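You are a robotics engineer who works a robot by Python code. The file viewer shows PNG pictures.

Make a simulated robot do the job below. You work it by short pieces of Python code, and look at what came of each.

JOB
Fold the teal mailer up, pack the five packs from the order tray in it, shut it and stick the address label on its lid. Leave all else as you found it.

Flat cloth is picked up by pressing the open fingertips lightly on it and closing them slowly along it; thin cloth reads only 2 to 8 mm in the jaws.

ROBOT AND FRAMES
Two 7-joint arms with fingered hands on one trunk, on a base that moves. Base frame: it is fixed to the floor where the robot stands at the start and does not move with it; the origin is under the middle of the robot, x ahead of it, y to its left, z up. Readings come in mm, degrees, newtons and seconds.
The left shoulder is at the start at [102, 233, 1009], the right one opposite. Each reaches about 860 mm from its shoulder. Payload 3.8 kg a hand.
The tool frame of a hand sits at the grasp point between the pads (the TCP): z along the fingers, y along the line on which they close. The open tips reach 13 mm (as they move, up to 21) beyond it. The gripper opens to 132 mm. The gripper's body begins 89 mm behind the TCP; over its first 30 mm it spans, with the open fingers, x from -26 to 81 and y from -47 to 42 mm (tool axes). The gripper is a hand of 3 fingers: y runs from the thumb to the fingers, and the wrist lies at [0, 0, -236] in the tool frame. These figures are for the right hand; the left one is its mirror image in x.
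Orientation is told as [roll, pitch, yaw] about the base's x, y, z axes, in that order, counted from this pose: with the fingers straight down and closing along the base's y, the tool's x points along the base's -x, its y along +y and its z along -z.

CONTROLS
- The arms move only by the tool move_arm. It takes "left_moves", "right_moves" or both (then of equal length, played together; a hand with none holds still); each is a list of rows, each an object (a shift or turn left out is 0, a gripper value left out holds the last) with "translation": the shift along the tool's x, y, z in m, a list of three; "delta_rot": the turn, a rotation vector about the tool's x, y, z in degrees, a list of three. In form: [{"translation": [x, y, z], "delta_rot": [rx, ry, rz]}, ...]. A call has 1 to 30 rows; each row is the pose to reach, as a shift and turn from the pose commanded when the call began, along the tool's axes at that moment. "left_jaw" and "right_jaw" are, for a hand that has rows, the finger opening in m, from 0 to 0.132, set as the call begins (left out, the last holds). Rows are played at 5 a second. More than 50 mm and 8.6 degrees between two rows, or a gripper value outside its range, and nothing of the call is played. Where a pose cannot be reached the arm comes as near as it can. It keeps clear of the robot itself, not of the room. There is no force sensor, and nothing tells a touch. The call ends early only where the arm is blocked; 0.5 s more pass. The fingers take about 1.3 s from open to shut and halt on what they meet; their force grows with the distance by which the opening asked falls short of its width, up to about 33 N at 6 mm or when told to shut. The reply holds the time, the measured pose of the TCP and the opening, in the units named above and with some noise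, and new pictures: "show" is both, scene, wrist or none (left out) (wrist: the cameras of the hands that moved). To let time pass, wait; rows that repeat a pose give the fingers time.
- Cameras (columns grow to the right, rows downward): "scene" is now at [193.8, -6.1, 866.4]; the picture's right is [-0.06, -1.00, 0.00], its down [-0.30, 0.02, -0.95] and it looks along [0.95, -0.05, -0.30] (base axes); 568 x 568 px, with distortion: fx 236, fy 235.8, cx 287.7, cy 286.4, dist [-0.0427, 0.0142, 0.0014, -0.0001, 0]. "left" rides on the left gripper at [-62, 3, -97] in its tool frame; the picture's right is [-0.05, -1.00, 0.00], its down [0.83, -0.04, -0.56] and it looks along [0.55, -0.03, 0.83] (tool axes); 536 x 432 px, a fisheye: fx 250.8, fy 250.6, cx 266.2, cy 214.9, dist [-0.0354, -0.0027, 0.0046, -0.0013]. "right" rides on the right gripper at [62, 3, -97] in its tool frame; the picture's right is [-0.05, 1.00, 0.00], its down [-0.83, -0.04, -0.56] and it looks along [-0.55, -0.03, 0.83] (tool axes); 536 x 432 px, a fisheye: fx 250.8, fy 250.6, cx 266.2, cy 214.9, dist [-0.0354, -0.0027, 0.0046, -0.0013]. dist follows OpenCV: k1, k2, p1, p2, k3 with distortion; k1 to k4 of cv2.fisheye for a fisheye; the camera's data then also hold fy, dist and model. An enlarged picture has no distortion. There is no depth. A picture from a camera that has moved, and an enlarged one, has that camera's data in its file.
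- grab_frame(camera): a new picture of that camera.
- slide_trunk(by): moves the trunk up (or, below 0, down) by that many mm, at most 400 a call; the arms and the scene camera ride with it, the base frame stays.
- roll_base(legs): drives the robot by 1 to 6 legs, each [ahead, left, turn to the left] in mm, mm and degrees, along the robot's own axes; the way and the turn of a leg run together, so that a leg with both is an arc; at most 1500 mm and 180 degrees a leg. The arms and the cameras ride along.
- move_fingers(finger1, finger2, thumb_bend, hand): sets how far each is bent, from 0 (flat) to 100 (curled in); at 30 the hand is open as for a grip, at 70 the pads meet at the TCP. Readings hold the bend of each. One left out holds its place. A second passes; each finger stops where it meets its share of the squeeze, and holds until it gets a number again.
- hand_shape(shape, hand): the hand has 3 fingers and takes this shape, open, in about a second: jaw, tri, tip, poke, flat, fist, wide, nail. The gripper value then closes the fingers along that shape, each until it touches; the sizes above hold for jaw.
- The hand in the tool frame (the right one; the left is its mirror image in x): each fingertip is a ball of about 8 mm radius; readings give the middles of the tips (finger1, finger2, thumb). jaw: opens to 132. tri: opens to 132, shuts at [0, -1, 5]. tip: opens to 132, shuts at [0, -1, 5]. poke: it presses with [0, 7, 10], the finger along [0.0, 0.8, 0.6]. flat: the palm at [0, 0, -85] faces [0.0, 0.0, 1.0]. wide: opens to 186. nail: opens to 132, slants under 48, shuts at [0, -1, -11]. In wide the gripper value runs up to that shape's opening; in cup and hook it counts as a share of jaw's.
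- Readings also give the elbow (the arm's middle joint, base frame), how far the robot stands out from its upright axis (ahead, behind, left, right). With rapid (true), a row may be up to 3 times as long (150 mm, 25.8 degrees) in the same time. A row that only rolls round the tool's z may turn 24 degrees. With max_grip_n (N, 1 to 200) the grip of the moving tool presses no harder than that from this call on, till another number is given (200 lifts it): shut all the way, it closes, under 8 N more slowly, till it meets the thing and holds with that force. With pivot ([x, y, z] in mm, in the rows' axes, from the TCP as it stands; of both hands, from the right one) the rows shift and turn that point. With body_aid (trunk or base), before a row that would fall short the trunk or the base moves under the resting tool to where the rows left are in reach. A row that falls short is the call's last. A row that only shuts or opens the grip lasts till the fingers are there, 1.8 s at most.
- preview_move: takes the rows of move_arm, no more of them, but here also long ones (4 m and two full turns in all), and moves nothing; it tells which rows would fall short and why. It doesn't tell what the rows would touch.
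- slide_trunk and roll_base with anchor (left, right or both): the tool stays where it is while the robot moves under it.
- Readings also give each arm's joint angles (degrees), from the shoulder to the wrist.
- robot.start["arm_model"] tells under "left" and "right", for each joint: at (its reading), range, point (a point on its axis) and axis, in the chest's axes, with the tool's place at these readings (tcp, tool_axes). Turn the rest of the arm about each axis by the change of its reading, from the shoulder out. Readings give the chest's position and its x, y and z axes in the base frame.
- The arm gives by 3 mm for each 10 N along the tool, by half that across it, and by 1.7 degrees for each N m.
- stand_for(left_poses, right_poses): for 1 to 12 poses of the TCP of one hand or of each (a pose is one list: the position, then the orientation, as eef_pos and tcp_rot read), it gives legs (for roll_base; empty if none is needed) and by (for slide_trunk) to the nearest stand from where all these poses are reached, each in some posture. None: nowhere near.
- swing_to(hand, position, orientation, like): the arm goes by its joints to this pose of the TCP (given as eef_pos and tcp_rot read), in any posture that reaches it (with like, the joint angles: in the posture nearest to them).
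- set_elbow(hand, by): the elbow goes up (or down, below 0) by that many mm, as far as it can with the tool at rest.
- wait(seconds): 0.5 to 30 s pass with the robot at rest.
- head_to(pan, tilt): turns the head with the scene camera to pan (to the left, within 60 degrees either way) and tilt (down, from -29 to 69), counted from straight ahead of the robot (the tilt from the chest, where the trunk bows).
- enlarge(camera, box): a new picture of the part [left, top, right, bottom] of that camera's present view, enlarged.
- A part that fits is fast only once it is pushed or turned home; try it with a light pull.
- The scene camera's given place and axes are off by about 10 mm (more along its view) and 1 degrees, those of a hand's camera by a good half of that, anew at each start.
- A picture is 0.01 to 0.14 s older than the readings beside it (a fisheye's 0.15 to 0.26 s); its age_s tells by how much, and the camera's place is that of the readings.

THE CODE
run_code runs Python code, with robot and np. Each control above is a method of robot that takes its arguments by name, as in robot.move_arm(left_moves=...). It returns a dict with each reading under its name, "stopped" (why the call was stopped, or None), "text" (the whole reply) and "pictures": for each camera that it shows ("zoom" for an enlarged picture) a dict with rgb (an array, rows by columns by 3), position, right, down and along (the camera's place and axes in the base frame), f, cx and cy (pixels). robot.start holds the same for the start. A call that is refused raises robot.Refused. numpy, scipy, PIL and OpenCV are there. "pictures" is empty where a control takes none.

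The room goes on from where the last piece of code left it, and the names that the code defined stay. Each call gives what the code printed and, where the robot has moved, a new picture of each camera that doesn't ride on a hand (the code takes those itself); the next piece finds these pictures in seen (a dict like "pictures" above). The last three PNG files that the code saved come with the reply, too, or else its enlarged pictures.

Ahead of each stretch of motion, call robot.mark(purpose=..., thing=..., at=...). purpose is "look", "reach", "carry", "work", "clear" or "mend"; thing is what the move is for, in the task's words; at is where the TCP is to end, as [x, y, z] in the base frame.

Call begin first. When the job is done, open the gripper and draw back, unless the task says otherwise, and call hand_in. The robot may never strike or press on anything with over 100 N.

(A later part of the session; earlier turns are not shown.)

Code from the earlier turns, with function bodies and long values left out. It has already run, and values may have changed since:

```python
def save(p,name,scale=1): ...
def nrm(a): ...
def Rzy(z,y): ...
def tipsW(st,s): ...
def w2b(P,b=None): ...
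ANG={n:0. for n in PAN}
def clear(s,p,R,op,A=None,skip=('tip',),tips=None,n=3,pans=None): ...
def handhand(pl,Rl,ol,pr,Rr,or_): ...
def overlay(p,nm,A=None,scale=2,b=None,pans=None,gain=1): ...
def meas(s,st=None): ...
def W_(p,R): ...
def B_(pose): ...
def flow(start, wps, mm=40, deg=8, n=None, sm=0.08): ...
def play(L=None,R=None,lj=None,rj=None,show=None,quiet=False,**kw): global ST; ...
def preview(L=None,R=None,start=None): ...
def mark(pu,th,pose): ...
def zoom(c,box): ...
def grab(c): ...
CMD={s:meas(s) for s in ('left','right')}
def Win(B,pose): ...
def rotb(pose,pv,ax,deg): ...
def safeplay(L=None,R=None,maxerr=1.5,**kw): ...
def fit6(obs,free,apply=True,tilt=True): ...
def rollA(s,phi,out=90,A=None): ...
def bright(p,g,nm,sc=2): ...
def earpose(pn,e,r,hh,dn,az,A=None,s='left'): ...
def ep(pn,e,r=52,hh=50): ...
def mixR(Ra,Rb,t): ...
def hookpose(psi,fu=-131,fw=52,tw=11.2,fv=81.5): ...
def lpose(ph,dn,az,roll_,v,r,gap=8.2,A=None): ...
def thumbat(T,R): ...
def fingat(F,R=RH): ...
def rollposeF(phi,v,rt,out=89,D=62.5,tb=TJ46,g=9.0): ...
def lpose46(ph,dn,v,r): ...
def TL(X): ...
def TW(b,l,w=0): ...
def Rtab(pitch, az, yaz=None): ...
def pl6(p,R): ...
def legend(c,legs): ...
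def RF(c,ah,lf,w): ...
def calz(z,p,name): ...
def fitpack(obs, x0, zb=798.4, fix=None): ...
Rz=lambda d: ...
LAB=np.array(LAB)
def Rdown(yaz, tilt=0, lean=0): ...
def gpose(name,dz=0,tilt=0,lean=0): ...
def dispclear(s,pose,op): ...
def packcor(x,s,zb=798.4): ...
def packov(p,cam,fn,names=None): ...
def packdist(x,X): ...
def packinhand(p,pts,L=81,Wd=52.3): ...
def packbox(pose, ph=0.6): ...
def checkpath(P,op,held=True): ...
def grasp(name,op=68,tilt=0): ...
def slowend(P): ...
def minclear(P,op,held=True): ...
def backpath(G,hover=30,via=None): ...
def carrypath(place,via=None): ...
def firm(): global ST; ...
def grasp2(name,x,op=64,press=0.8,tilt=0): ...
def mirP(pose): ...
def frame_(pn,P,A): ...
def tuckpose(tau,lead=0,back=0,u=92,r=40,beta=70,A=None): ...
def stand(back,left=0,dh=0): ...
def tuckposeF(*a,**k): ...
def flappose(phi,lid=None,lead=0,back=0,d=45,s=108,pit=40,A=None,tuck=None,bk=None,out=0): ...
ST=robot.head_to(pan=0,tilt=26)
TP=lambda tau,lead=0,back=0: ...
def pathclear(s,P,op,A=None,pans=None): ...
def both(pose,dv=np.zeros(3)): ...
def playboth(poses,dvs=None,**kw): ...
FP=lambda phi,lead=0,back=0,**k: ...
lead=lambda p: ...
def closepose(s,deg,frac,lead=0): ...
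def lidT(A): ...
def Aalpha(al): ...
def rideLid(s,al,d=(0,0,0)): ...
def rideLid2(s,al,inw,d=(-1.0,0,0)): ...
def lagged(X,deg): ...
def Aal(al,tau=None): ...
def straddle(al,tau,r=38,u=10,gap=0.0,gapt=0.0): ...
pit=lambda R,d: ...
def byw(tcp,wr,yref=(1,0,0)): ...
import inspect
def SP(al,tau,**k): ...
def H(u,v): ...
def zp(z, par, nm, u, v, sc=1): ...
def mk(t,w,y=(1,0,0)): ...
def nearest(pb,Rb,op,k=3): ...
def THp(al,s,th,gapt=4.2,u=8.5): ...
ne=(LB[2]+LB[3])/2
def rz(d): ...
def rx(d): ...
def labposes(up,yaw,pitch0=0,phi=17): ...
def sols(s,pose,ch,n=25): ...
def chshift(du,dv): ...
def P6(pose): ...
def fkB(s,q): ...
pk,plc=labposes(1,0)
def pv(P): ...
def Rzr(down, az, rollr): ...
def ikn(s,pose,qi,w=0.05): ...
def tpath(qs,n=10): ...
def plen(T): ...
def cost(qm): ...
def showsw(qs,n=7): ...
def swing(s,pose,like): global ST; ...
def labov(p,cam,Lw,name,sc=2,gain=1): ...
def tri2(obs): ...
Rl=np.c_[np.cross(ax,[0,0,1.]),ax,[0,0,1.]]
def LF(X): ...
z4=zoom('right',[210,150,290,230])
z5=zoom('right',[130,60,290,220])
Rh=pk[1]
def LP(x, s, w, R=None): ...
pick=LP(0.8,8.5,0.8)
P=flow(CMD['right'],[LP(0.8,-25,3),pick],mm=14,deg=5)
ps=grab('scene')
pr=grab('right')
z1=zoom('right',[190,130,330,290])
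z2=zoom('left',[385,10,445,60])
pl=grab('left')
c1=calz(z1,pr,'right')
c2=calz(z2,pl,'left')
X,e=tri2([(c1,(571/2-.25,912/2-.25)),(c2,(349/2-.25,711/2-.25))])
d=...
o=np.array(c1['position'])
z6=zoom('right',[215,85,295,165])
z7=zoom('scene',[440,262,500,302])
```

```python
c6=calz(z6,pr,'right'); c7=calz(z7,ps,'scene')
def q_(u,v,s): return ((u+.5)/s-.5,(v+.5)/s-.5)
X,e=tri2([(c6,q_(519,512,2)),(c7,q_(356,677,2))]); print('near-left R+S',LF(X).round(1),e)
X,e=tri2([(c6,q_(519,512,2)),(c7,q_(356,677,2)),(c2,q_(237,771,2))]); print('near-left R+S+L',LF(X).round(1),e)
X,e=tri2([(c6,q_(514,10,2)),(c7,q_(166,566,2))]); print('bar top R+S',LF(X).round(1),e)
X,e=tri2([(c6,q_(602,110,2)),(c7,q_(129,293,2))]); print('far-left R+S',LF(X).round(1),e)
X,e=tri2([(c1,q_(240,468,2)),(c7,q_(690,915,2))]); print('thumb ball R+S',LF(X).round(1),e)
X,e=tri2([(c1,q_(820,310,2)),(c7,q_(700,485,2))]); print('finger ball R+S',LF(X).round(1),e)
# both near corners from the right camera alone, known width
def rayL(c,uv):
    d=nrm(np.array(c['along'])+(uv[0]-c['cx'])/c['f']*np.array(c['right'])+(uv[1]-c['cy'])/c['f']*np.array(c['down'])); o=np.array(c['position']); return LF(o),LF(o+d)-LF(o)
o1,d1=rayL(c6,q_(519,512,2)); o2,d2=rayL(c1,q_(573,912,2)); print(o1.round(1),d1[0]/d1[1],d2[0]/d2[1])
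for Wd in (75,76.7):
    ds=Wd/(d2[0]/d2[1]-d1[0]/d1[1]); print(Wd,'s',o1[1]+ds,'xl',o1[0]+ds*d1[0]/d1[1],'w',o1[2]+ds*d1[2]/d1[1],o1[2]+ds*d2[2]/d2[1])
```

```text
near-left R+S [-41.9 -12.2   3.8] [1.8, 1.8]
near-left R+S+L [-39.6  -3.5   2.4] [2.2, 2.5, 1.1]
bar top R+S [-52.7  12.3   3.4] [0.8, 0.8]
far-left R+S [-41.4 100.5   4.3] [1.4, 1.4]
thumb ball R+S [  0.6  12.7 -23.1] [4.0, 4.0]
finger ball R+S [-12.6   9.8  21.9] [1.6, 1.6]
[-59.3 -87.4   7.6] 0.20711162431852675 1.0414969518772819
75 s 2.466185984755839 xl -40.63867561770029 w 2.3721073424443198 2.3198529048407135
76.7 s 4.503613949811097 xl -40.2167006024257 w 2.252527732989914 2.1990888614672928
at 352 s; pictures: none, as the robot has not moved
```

```python
def axes(c): return np.c_[c['right'],c['down'],c['along']]
dR=axes(c1)@np.linalg.inv(axes(z1)); dp=np.array(c1['position'])-np.array(z1['position'])
def fixz(z):
    M=dR@axes(z); c=dict(z); c.update(position=np.array(z['position'])+dp,right=M[:,0],down=M[:,1],along=M[:,2]); return c
c4=fixz(z4); c5=fixz(z5)
for nm,a,b in [('near-right',(c4,q_(377,610,1.5)),(c1,q_(573,912,2))),('bar right end',(c4,q_(405,573,1.5)),(c1,q_(553,817,2))),('near-left',(c5,q_(762,456,2)),(c6,q_(519,512,2)))]:
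    X,e=tri2([a,b]); print(nm,LF(X).round(1),e)
```

```text
near-right [53.1 19.8 -0.5] [1.8, 1.8]
bar right end [70.  52.3 -2.6] [0.5, 0.5]
near-left [-35.2  21.1  -0.3] [2.2, 2.2]
at 352 s; pictures: none, as the robot has not moved
```

```python
pick=LP(-0.7,13.5,1.6)
mark('reach','address label',pick)
play(R=[pick])
play(R=[pick],rj=0,max_grip_n=20)
ps=grab('scene'); pr=grab('right'); pl=grab('left')
z1=zoom('right',[190,100,370,280]); save(z1,'a.png',2); z2=zoom('left',[385,10,445,60]); save(z2,'b.png',2); z7=zoom('scene',[430,255,510,315]); save(z7,'c.png',2)
print([LF(x).round(1) for x in tipsW(ST,'right')],ST['right_bend'])
```

```text
right tcp [352.2  81.2  76.8] off [-0.4 -1.2  0.1] rot off [-0.1 -0.3  0. ] grip 29.4 q [53, 56, -83, 95, -34, -82, 123] tips [[342.9, 89.3, 99.6], [364.9, 82.0, 99.0], [353.5, 84.4, 52.6]]
  right tcp [352.5  82.8  76.7] off [-0.2  0.4 -0. ] rot off [-0.1 -0.3 -0.1] grip 0.0 q [53, 56, -83, 95, -34, -82, 123] tips [[342.4, 91.4, 84.1], [365.0, 83.7, 84.4], [353.8, 85.3, 70.0]]
[array([-13.4,  13.7,   9.5]), array([10.5, 14.1,  9.7]), array([-0.6, 11.8, -4.6])] [70.0, 70.0, 70.0]
at 354 s; pictures: scene, a.png, b.png, c.png
```

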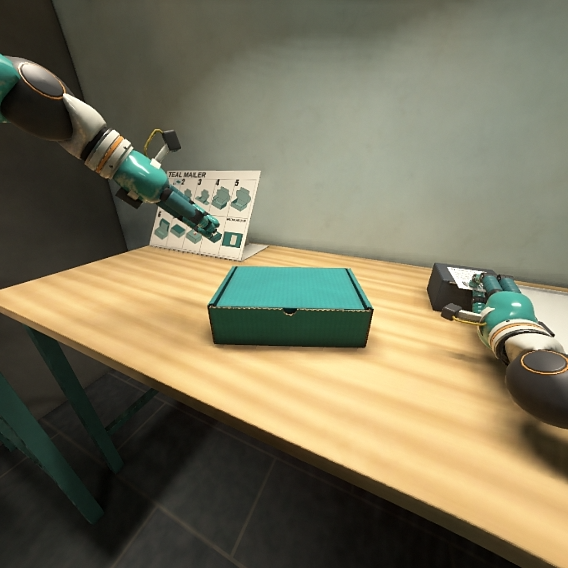

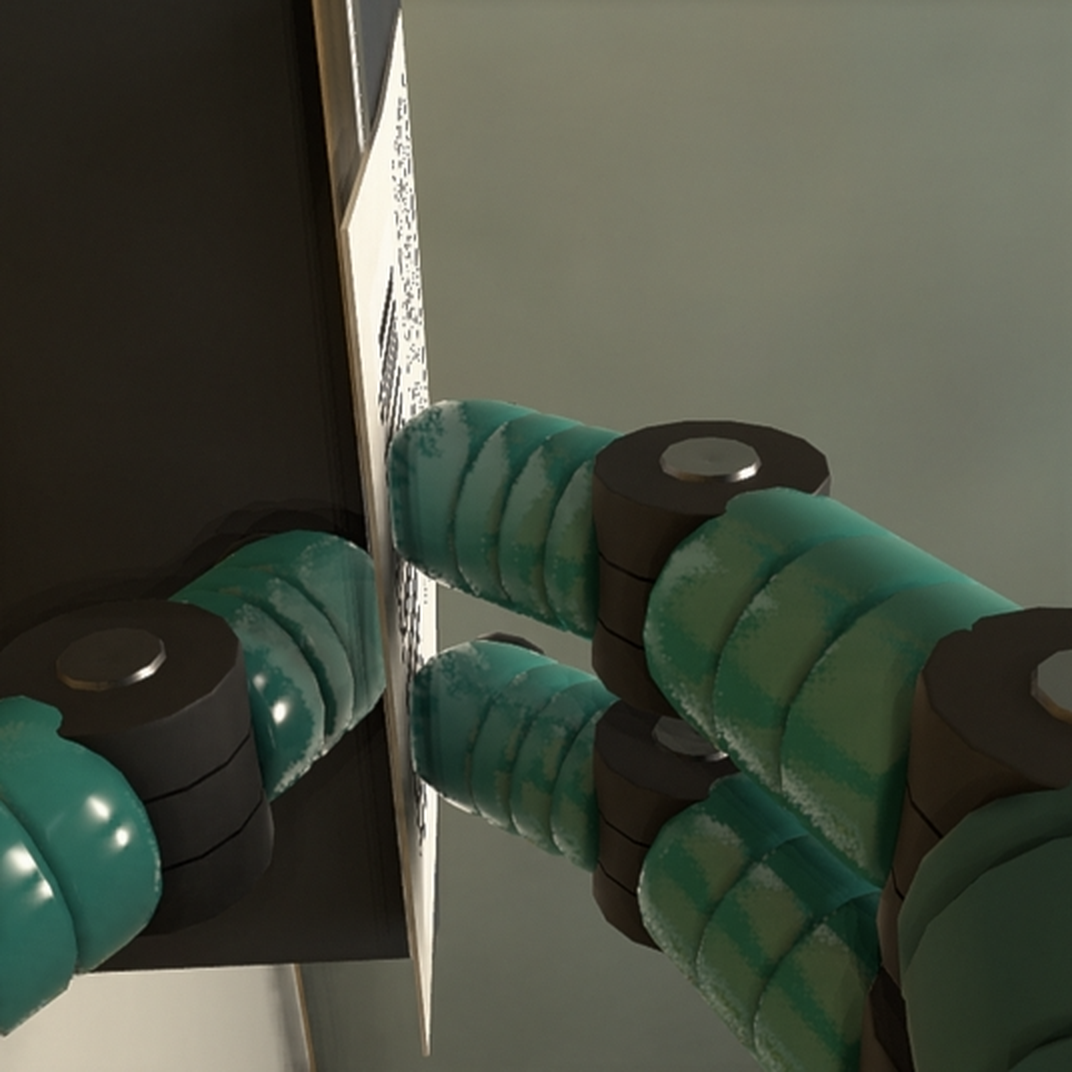

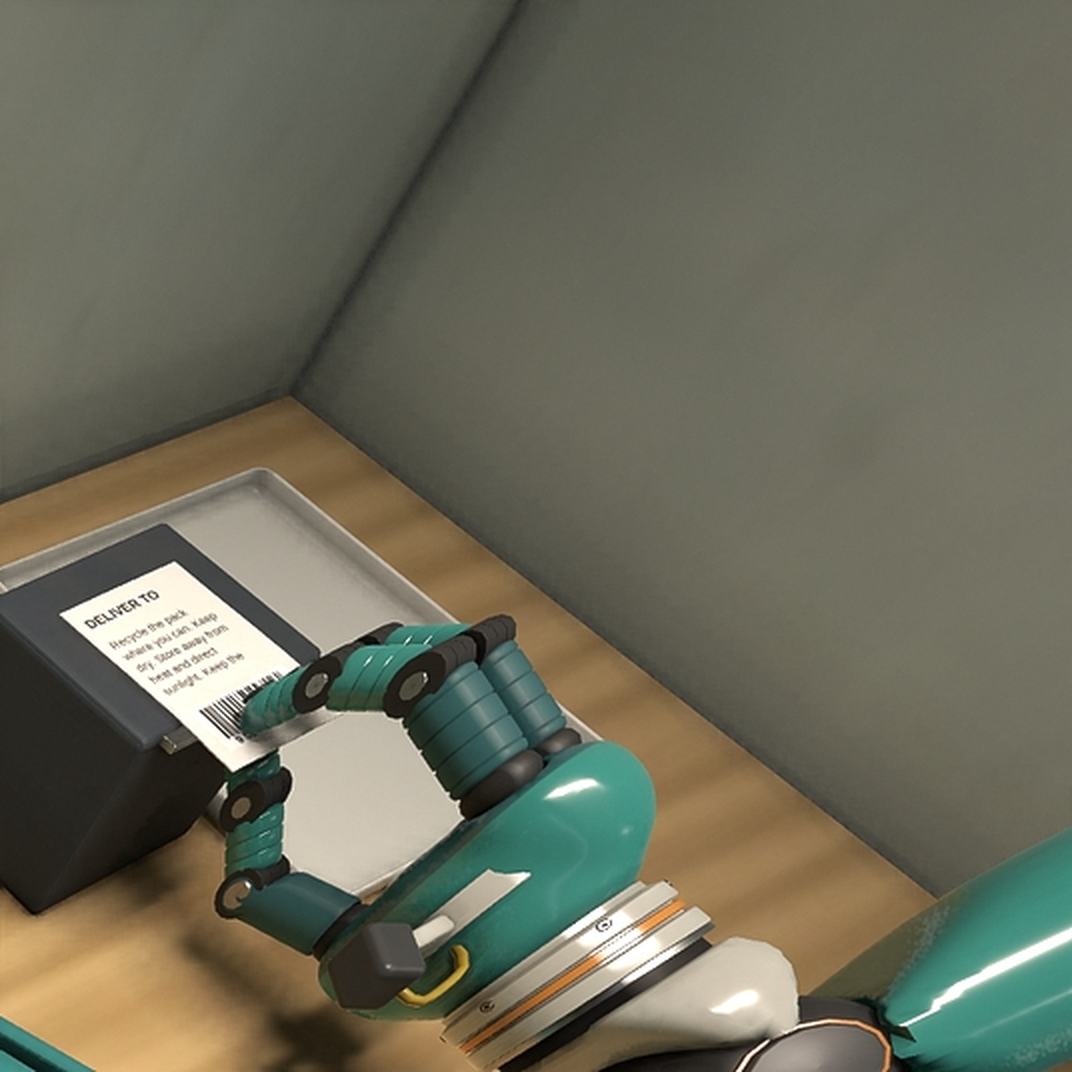

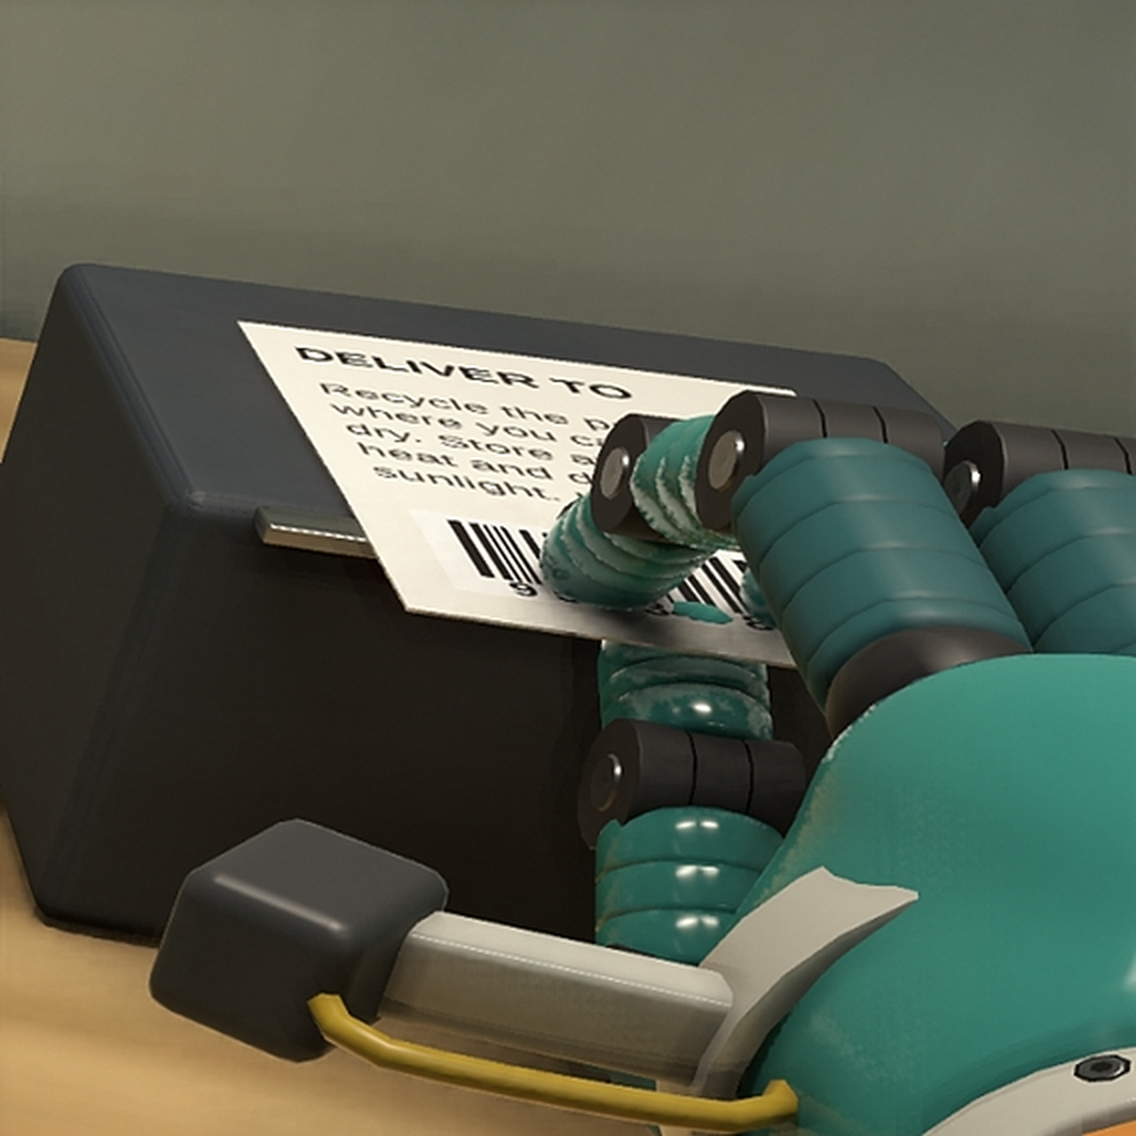

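```python
P=[LP(-0.7,13.5-a,1.6+b) for a,b in [(0.5,3),(1.5,6),(3,9),(5,12)]]
mark('work','address label',P[-1])
play(R=P)
def labpics():
    global ps,pr,pl,z1,z2,z7
    ps=grab('scene'); pr=grab('right'); pl=grab('left')
    save(pr,'a.png',2); z2=zoom('left',[385,10,445,60]); save(z2,'b.png',2); z7=zoom('scene',[420,240,520,320]); save(z7,'c.png',2)
labpics()
print([LF(x).round(1) for x in tipsW(ST,'right')],ST['right_bend'])
```

```text
right tcp [350.8  76.9  88. ] off [-0.1 -0.8 -0.8] rot off [-0.2 -0.2  0. ] grip 0.0 q [54, 58, -84, 98, -33, -84, 122] tips [[341.4, 85.0, 94.5], [363.0, 77.2, 94.4], [351.3, 79.2, 83.2]]
[array([-12.2,   7.3,  19.9]), array([10.8,  7.4, 19.7]), array([-0.8,  5.3,  8.5])] [71.0, 71.0, 72.0]
at 355 s; pictures: scene, a.png, b.png, c.png
```

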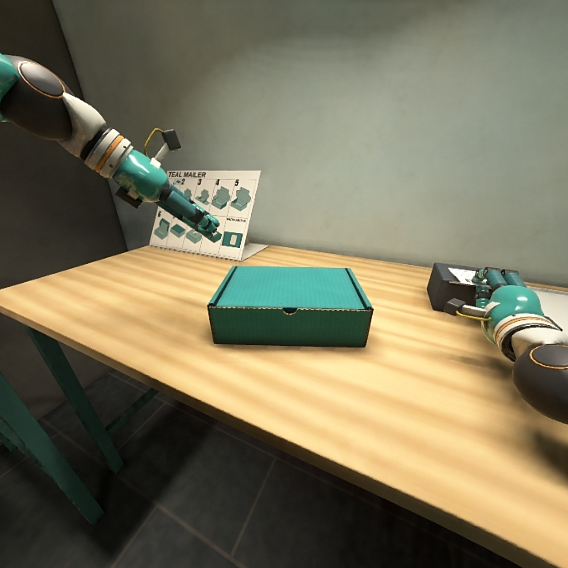

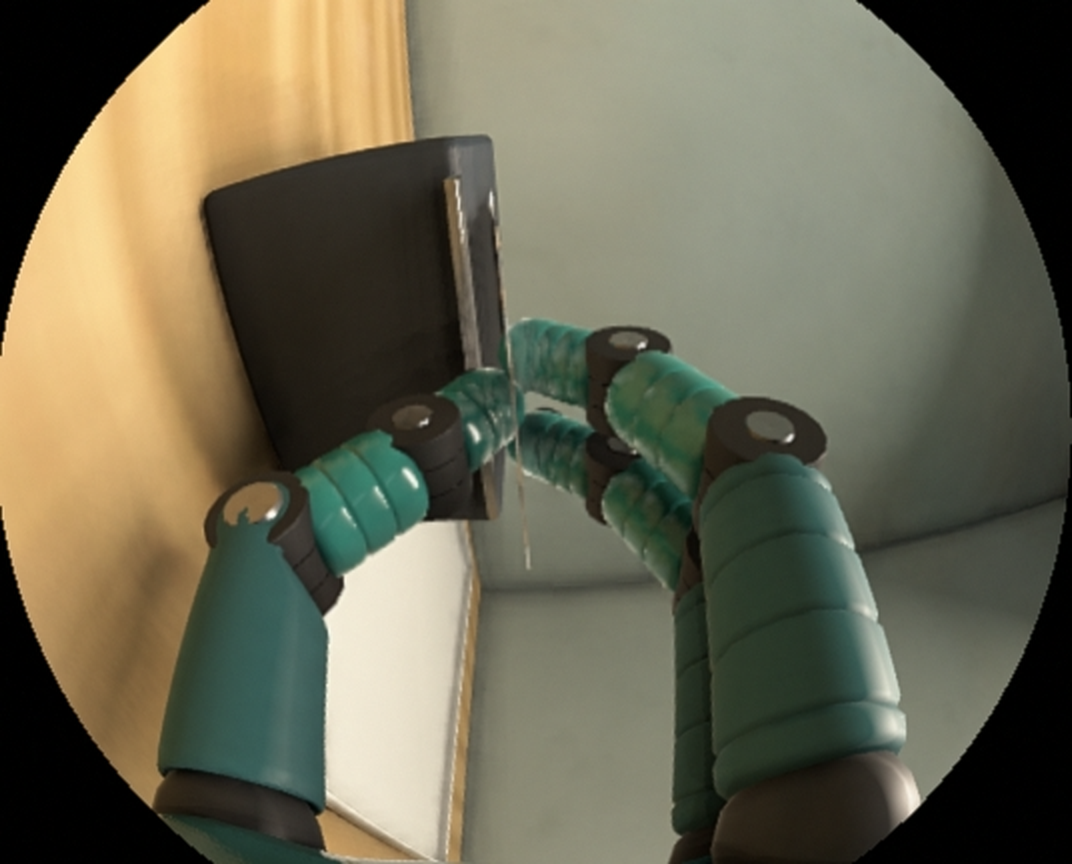

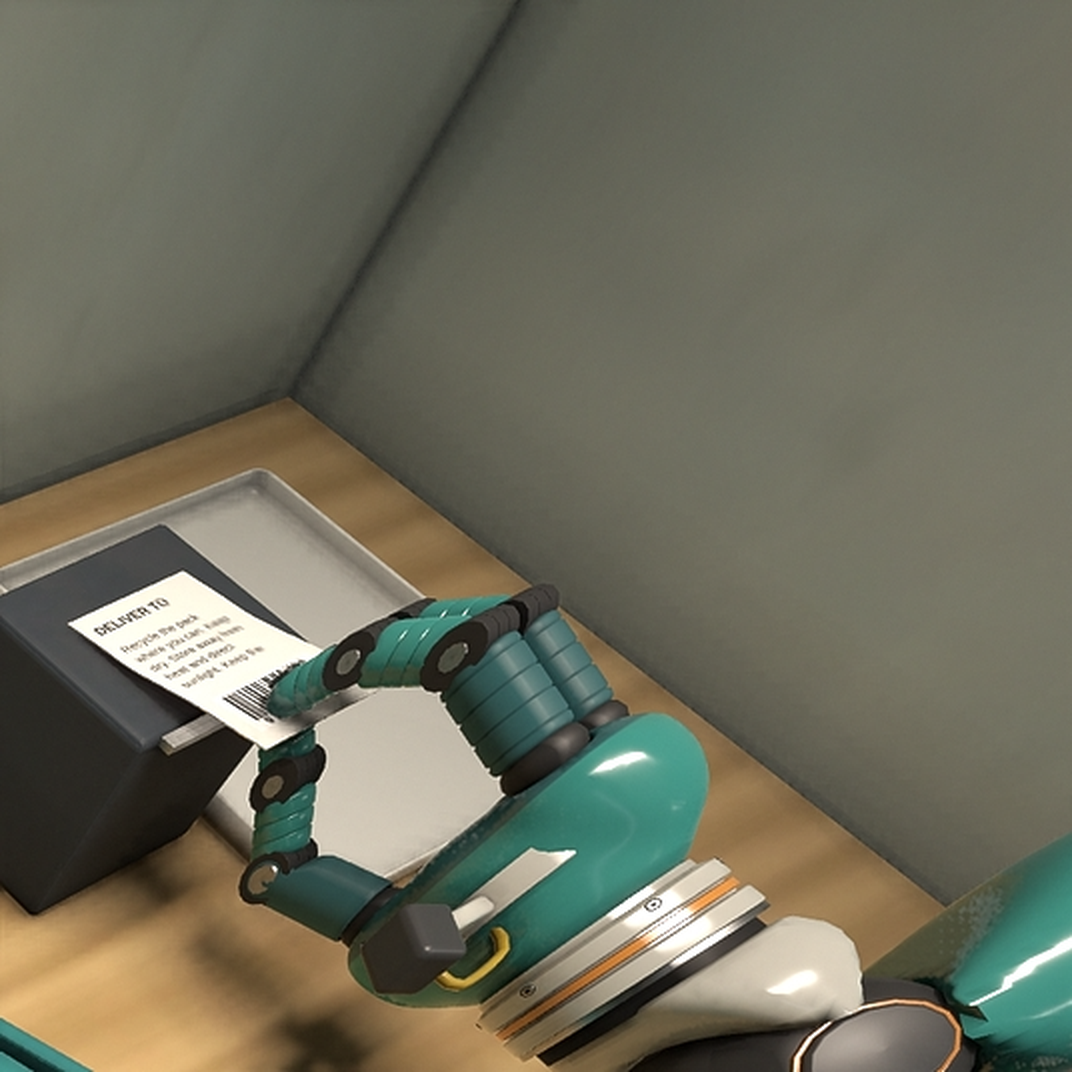

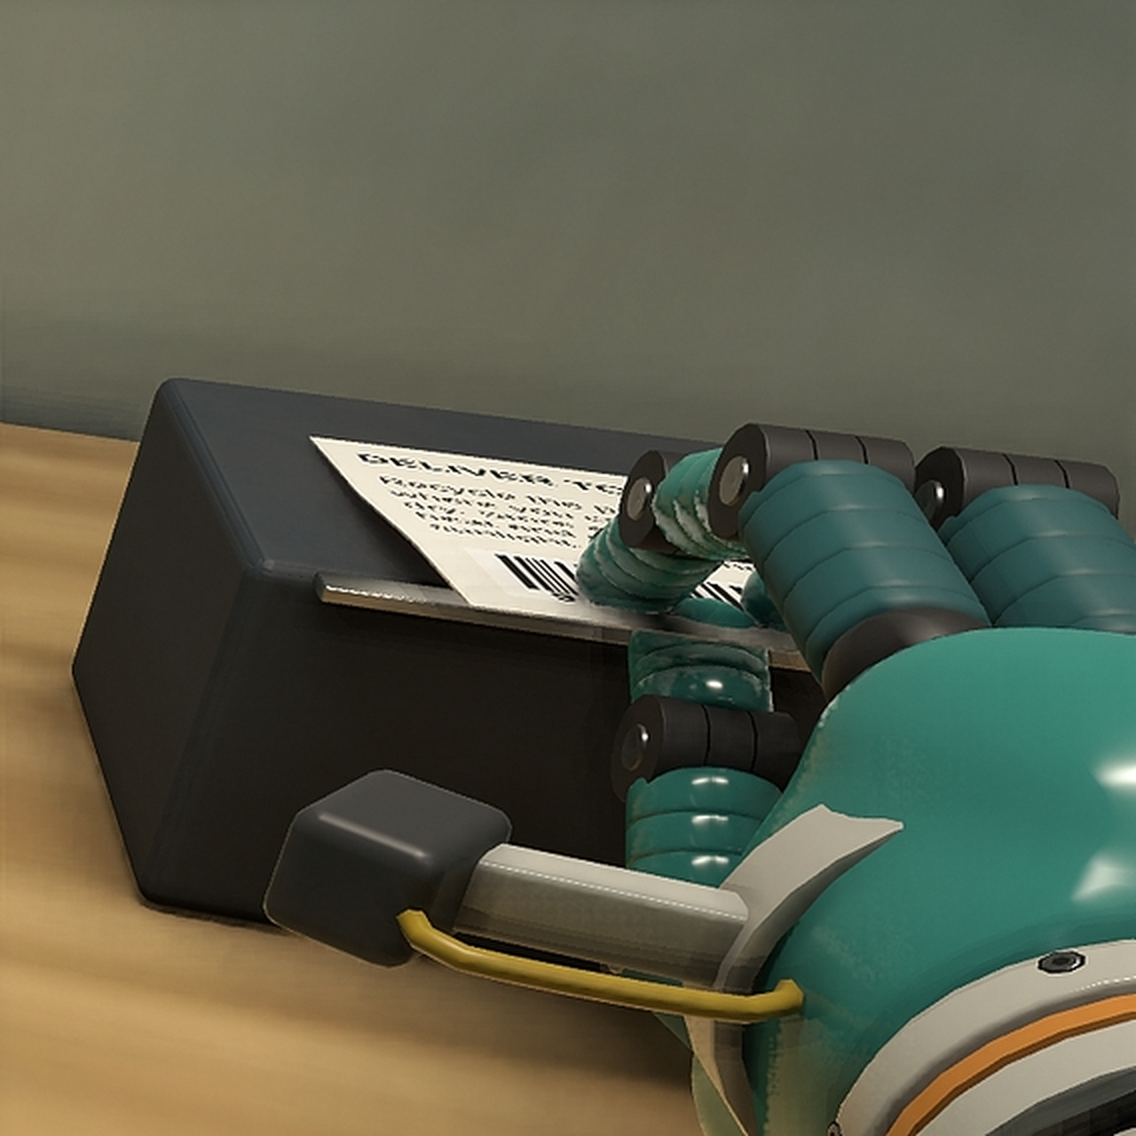

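```python
def rzb(d,R): return rz(d)@R
P=flow(CMD['right'],[LP(-1,0,35),LP(-8,-12,70,rz(2)@Rh),LP(-30,-30,100,rz(5)@Rh)],mm=14,deg=4); print(len(P)); preview(R=P)
mark('carry','address label',W_(*plc))
play(R=P,max_grip_n=8)
ps=grab('scene'); pr=grab('right'); pl=grab('left')
save(pr,'a.png',2); save(pl,'b.png',2); z7=zoom('scene',[390,190,530,320]); save(z7,'c.png',2)
print([LF(x).round(1) for x in tipsW(ST,'right')],ST['right_bend'])
```

```text
8
every row is in reach
right fingertips at the last pose, as now bent (base frame): [[673.0, -338.0, 978.0], [668.0, -361.0, 978.0], [669.0, -349.0, 967.0]]
  right tcp [308.   51.5 175. ] off [-2.7  0.1 -0.1] rot off [ 0.   0.1 -0.3] grip 0.0 q [58, 65, -81, 118, -29, -88, 112] tips [[297.6, 58.8, 182.2], [320.9, 52.8, 182.0], [308.7, 55.0, 169.9]]
[array([-44.3, -32.3, 107.6]), array([-20.4, -29.9, 107.3]), array([-32.6, -32. ,  95.3])] [71.0, 71.0, 70.0]
at 357 s; pictures: scene, a.png, b.png, c.png
```

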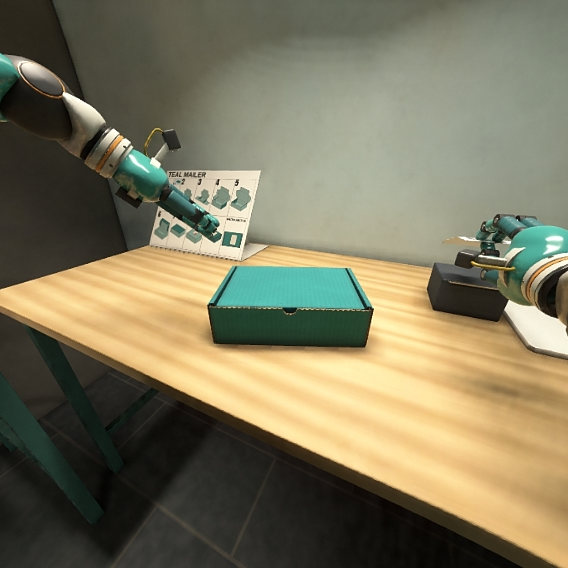

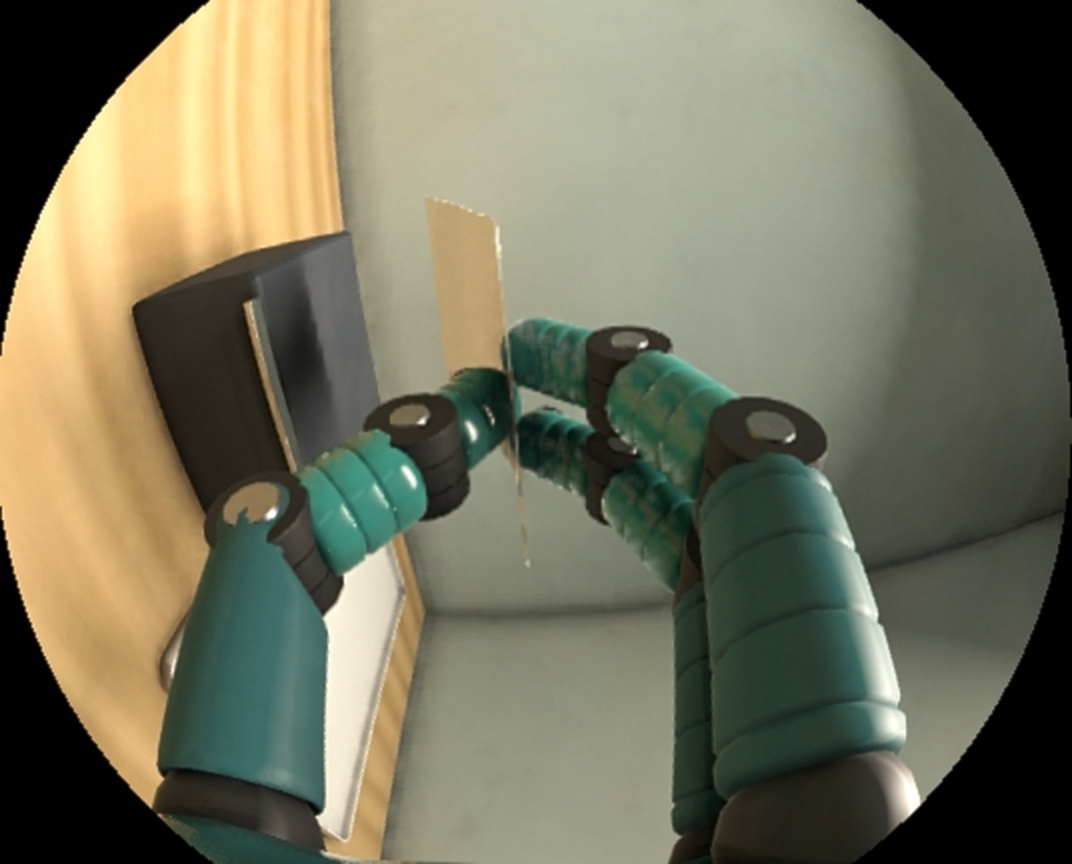

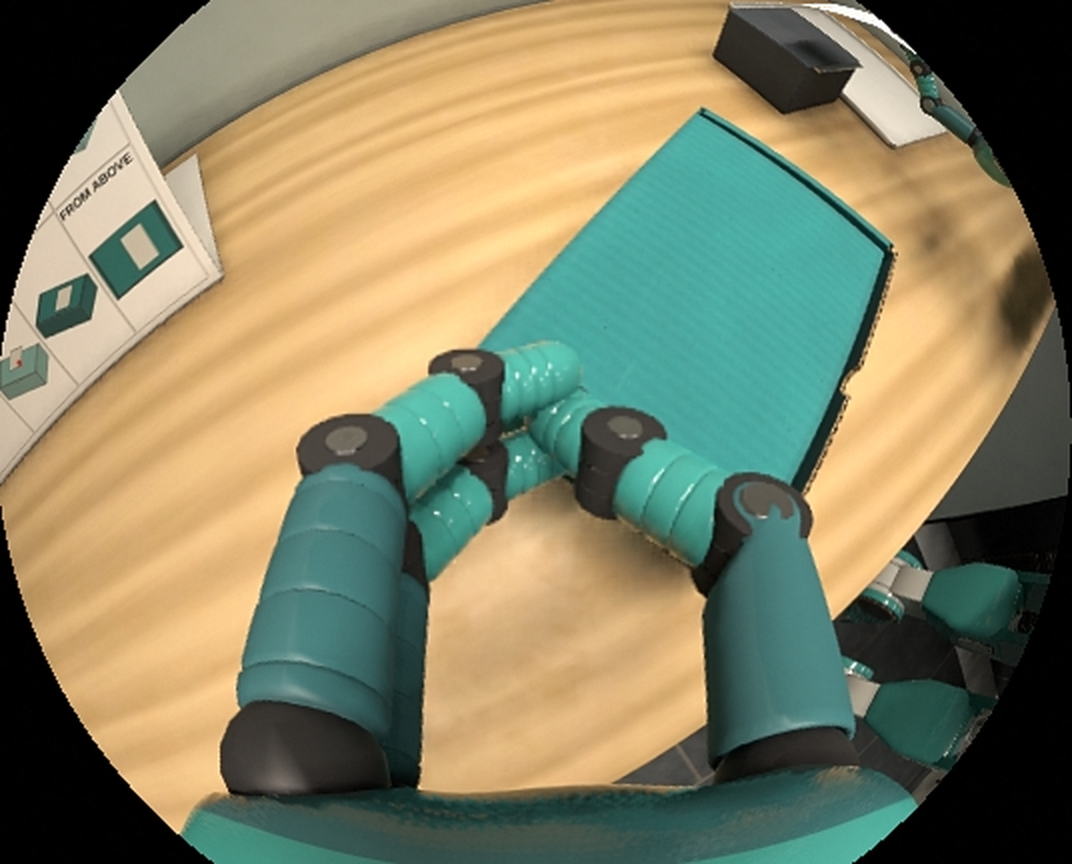

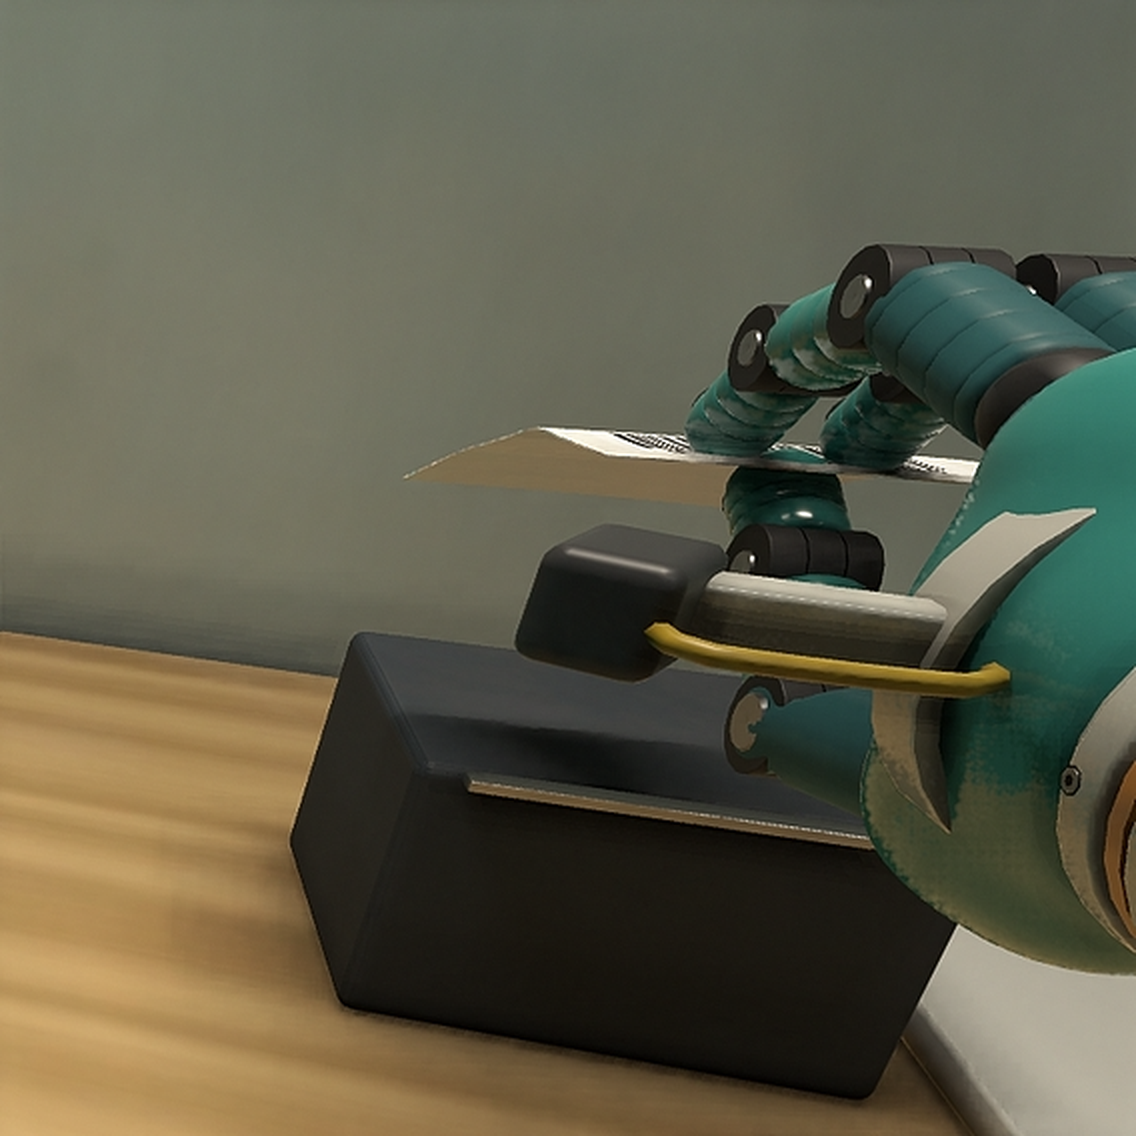

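```python
def HP(u,v,w,phi,yaw=0):
    # pinch point (between the tips) at u,v,w; hand pitched down by phi
    R=rz(yaw)@rx(-phi)@Rzy((0,1,0),(0,0,1)); return W_(np.array([u,v,w],float)-R[:,2]*5,R)
hov=HP(0,50,146,9)
P=flow(CMD['right'],[HP(170,48,178,4,-7),hov],mm=24,deg=5); print(len(P))
end=[HP(0,48,125,10),HP(0,44,112,20),HP(0,39.5,101,30),HP(0,-5,104,30)]
preview(R=P+flow(hov,end,mm=15,deg=5))
for p in P+end:
    pb,Rb=B_(p); print(pb.round(),clear('right',pb,Rb,0,dict(ANG,lid=91.5),skip=(),n=1),handhand(*B_(meas('left')),0,pb,Rb,0))
```

```text
14
every row is in reach
right fingertips at the last pose, as now bent (base frame): [[604.0, -27.0, 906.0], [604.0, -51.0, 906.0], [596.0, -40.0, 896.0]]
[288.  50. 176.] [(113.9, 'outR', 'cam')] (334.2, 'thm', 'cam')
[266.  49. 176.] [(106.3, 'outR', 'cam')] (315.6, 'thm', 'cam')
[244.  47. 177.] [(101.8, 'front', 'cam')] (297.2, 'thm', 'cam')
[221.  46. 177.] [(97.0, 'outR', 'thp')] (278.9, 'thm', 'cam')
[199.  45. 178.] [(82.4, 'outR', 'thp')] (260.9, 'thm', 'cam')
[176.  44. 178.] [(69.1, 'topR', 'thm')] (243.1, 'thm', 'cam')
[154.  43. 175.] [(57.9, 'topR', 'thm')] (225.3, 'thm', 'cam')
[132.  43. 171.] [(50.6, 'topR', 'thm')] (207.7, 'thm', 'cam')
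[110.  44. 167.] [(48.1, 'topR', 'thm')] (190.7, 'thm', 'cam')
[ 88.  44. 163.] [(45.2, 'front', 'thm')] (174.4, 'thm', 'cam')
[ 66.  44. 159.] [(41.6, 'front', 'thm')] (159.0, 'thm', 'cam')
[ 44.  45. 155.] [(38.0, 'front', 'thm')] (144.6, 'thm', 'cam')
[ 22.  45. 151.] [(34.5, 'front', 'thm')] (131.7, 'thm', 'cam')
[  0.  45. 147.] [(30.9, 'front', 'thm')] (117.7, 'thtip', 'f1tip')
[ -0.  43. 126.] [(10.6, 'front', 'thm')] (122.7, 'thtip', 'f1tip')
[ -0.  39. 114.] [(7.2, 'front', 'thm')] (124.8, 'thm', 'cam')
[  0.  35. 104.] [(5.7, 'front', 'thm')] (119.8, 'thm', 'cam')
[  0.  -9. 106.] [(11.3, 'front', 'thtip')] (146.2, 'thm', 'f1m')
at 357 s; pictures: scene
```

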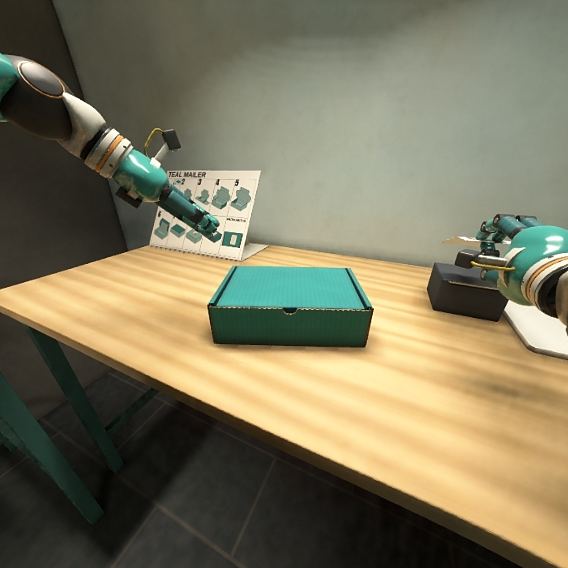

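```python
mark('carry','address label',end[2])
play(R=P)
ANG.update(lid=91.5)
ps=grab('scene'); pr=grab('right'); pl=grab('left')
overlay(pr,'right',ANG).save('a.png'); overlay(pl,'left',ANG).save('b.png'); overlay(ps,'scene',ANG).save('c.png')
print(w2b(np.array(ST['right_elbow'])).round(),ST['right_bend'])
```

```text
right tcp [  0.3  45.8 145.8] off [ 0.3  0.7 -1. ] rot off [-0.1 -0.   0.1] grip 0.0 q [69, 25, -82, 101, -19, -92, 98] tips [[-11.6, 51.2, 152.2], [12.4, 51.6, 152.0], [0.1, 48.6, 140.2]]
[ 293. -200.  239.] [71.0, 71.0, 70.0]
at 361 s; pictures: scene, a.png, b.png, c.png
```

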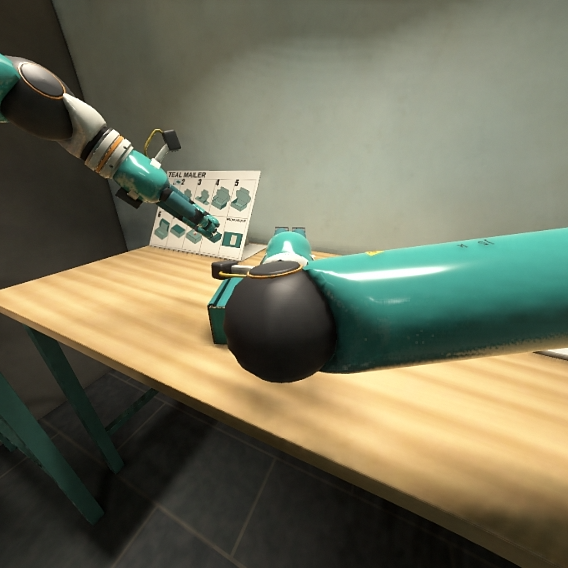

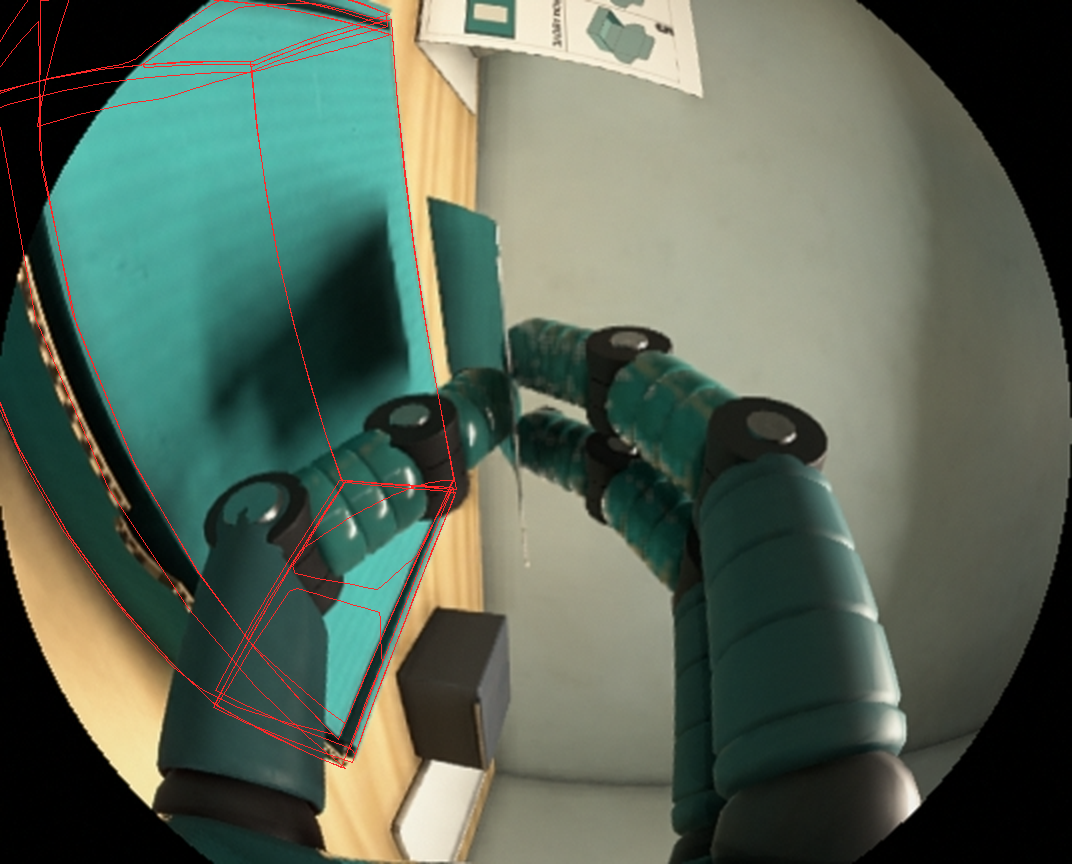

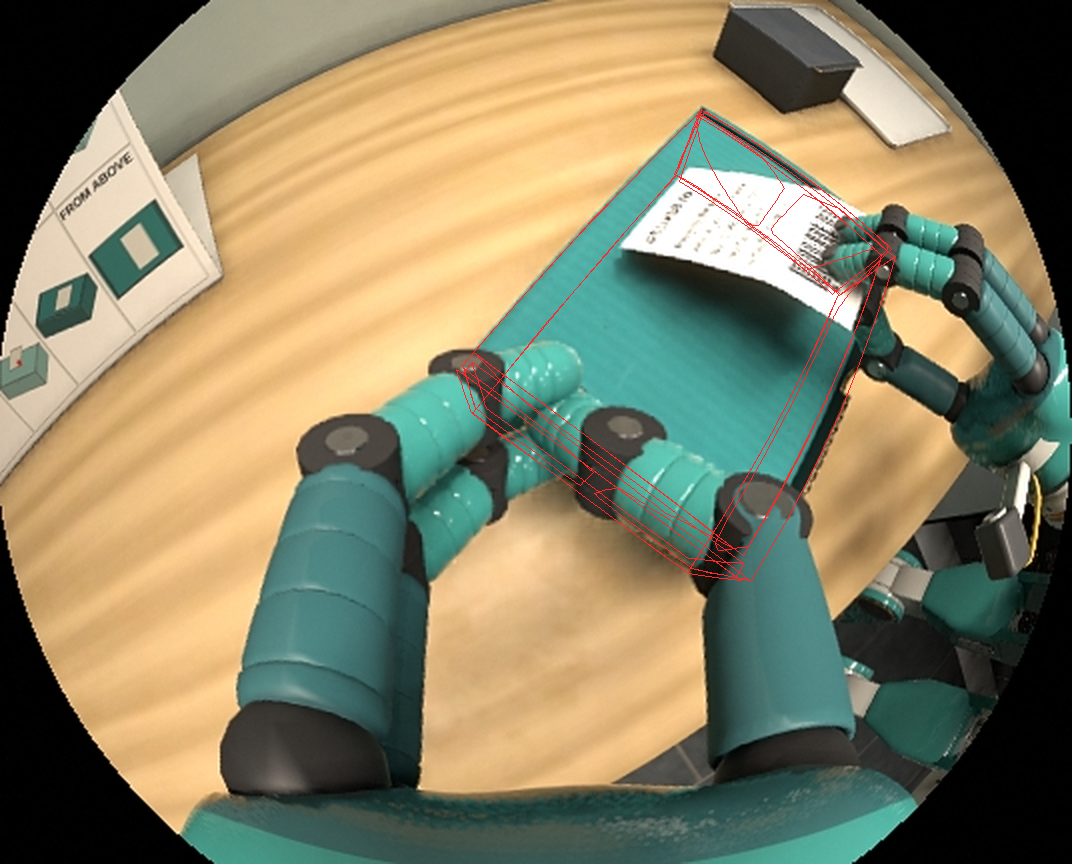

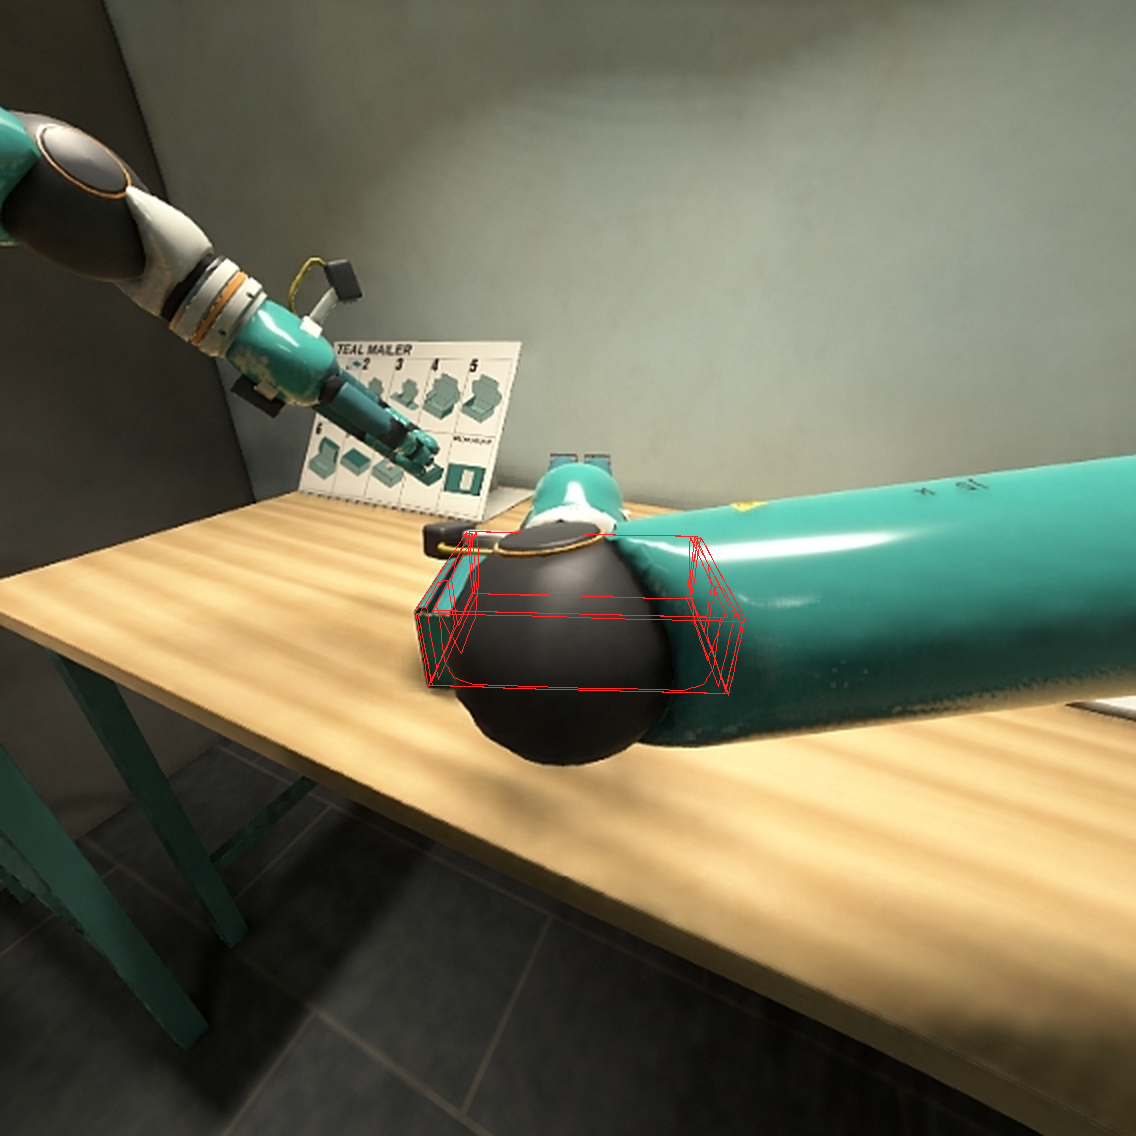

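```python
zl=zoom('left',[300,60,450,200]); zr=zoom('right',[190,85,310,295]); save(zl,'a.png',2); save(zr,'b.png',2); save(pl,'c.png',2)
```

```text
at 361 s; pictures: a.png, b.png, c.png
```

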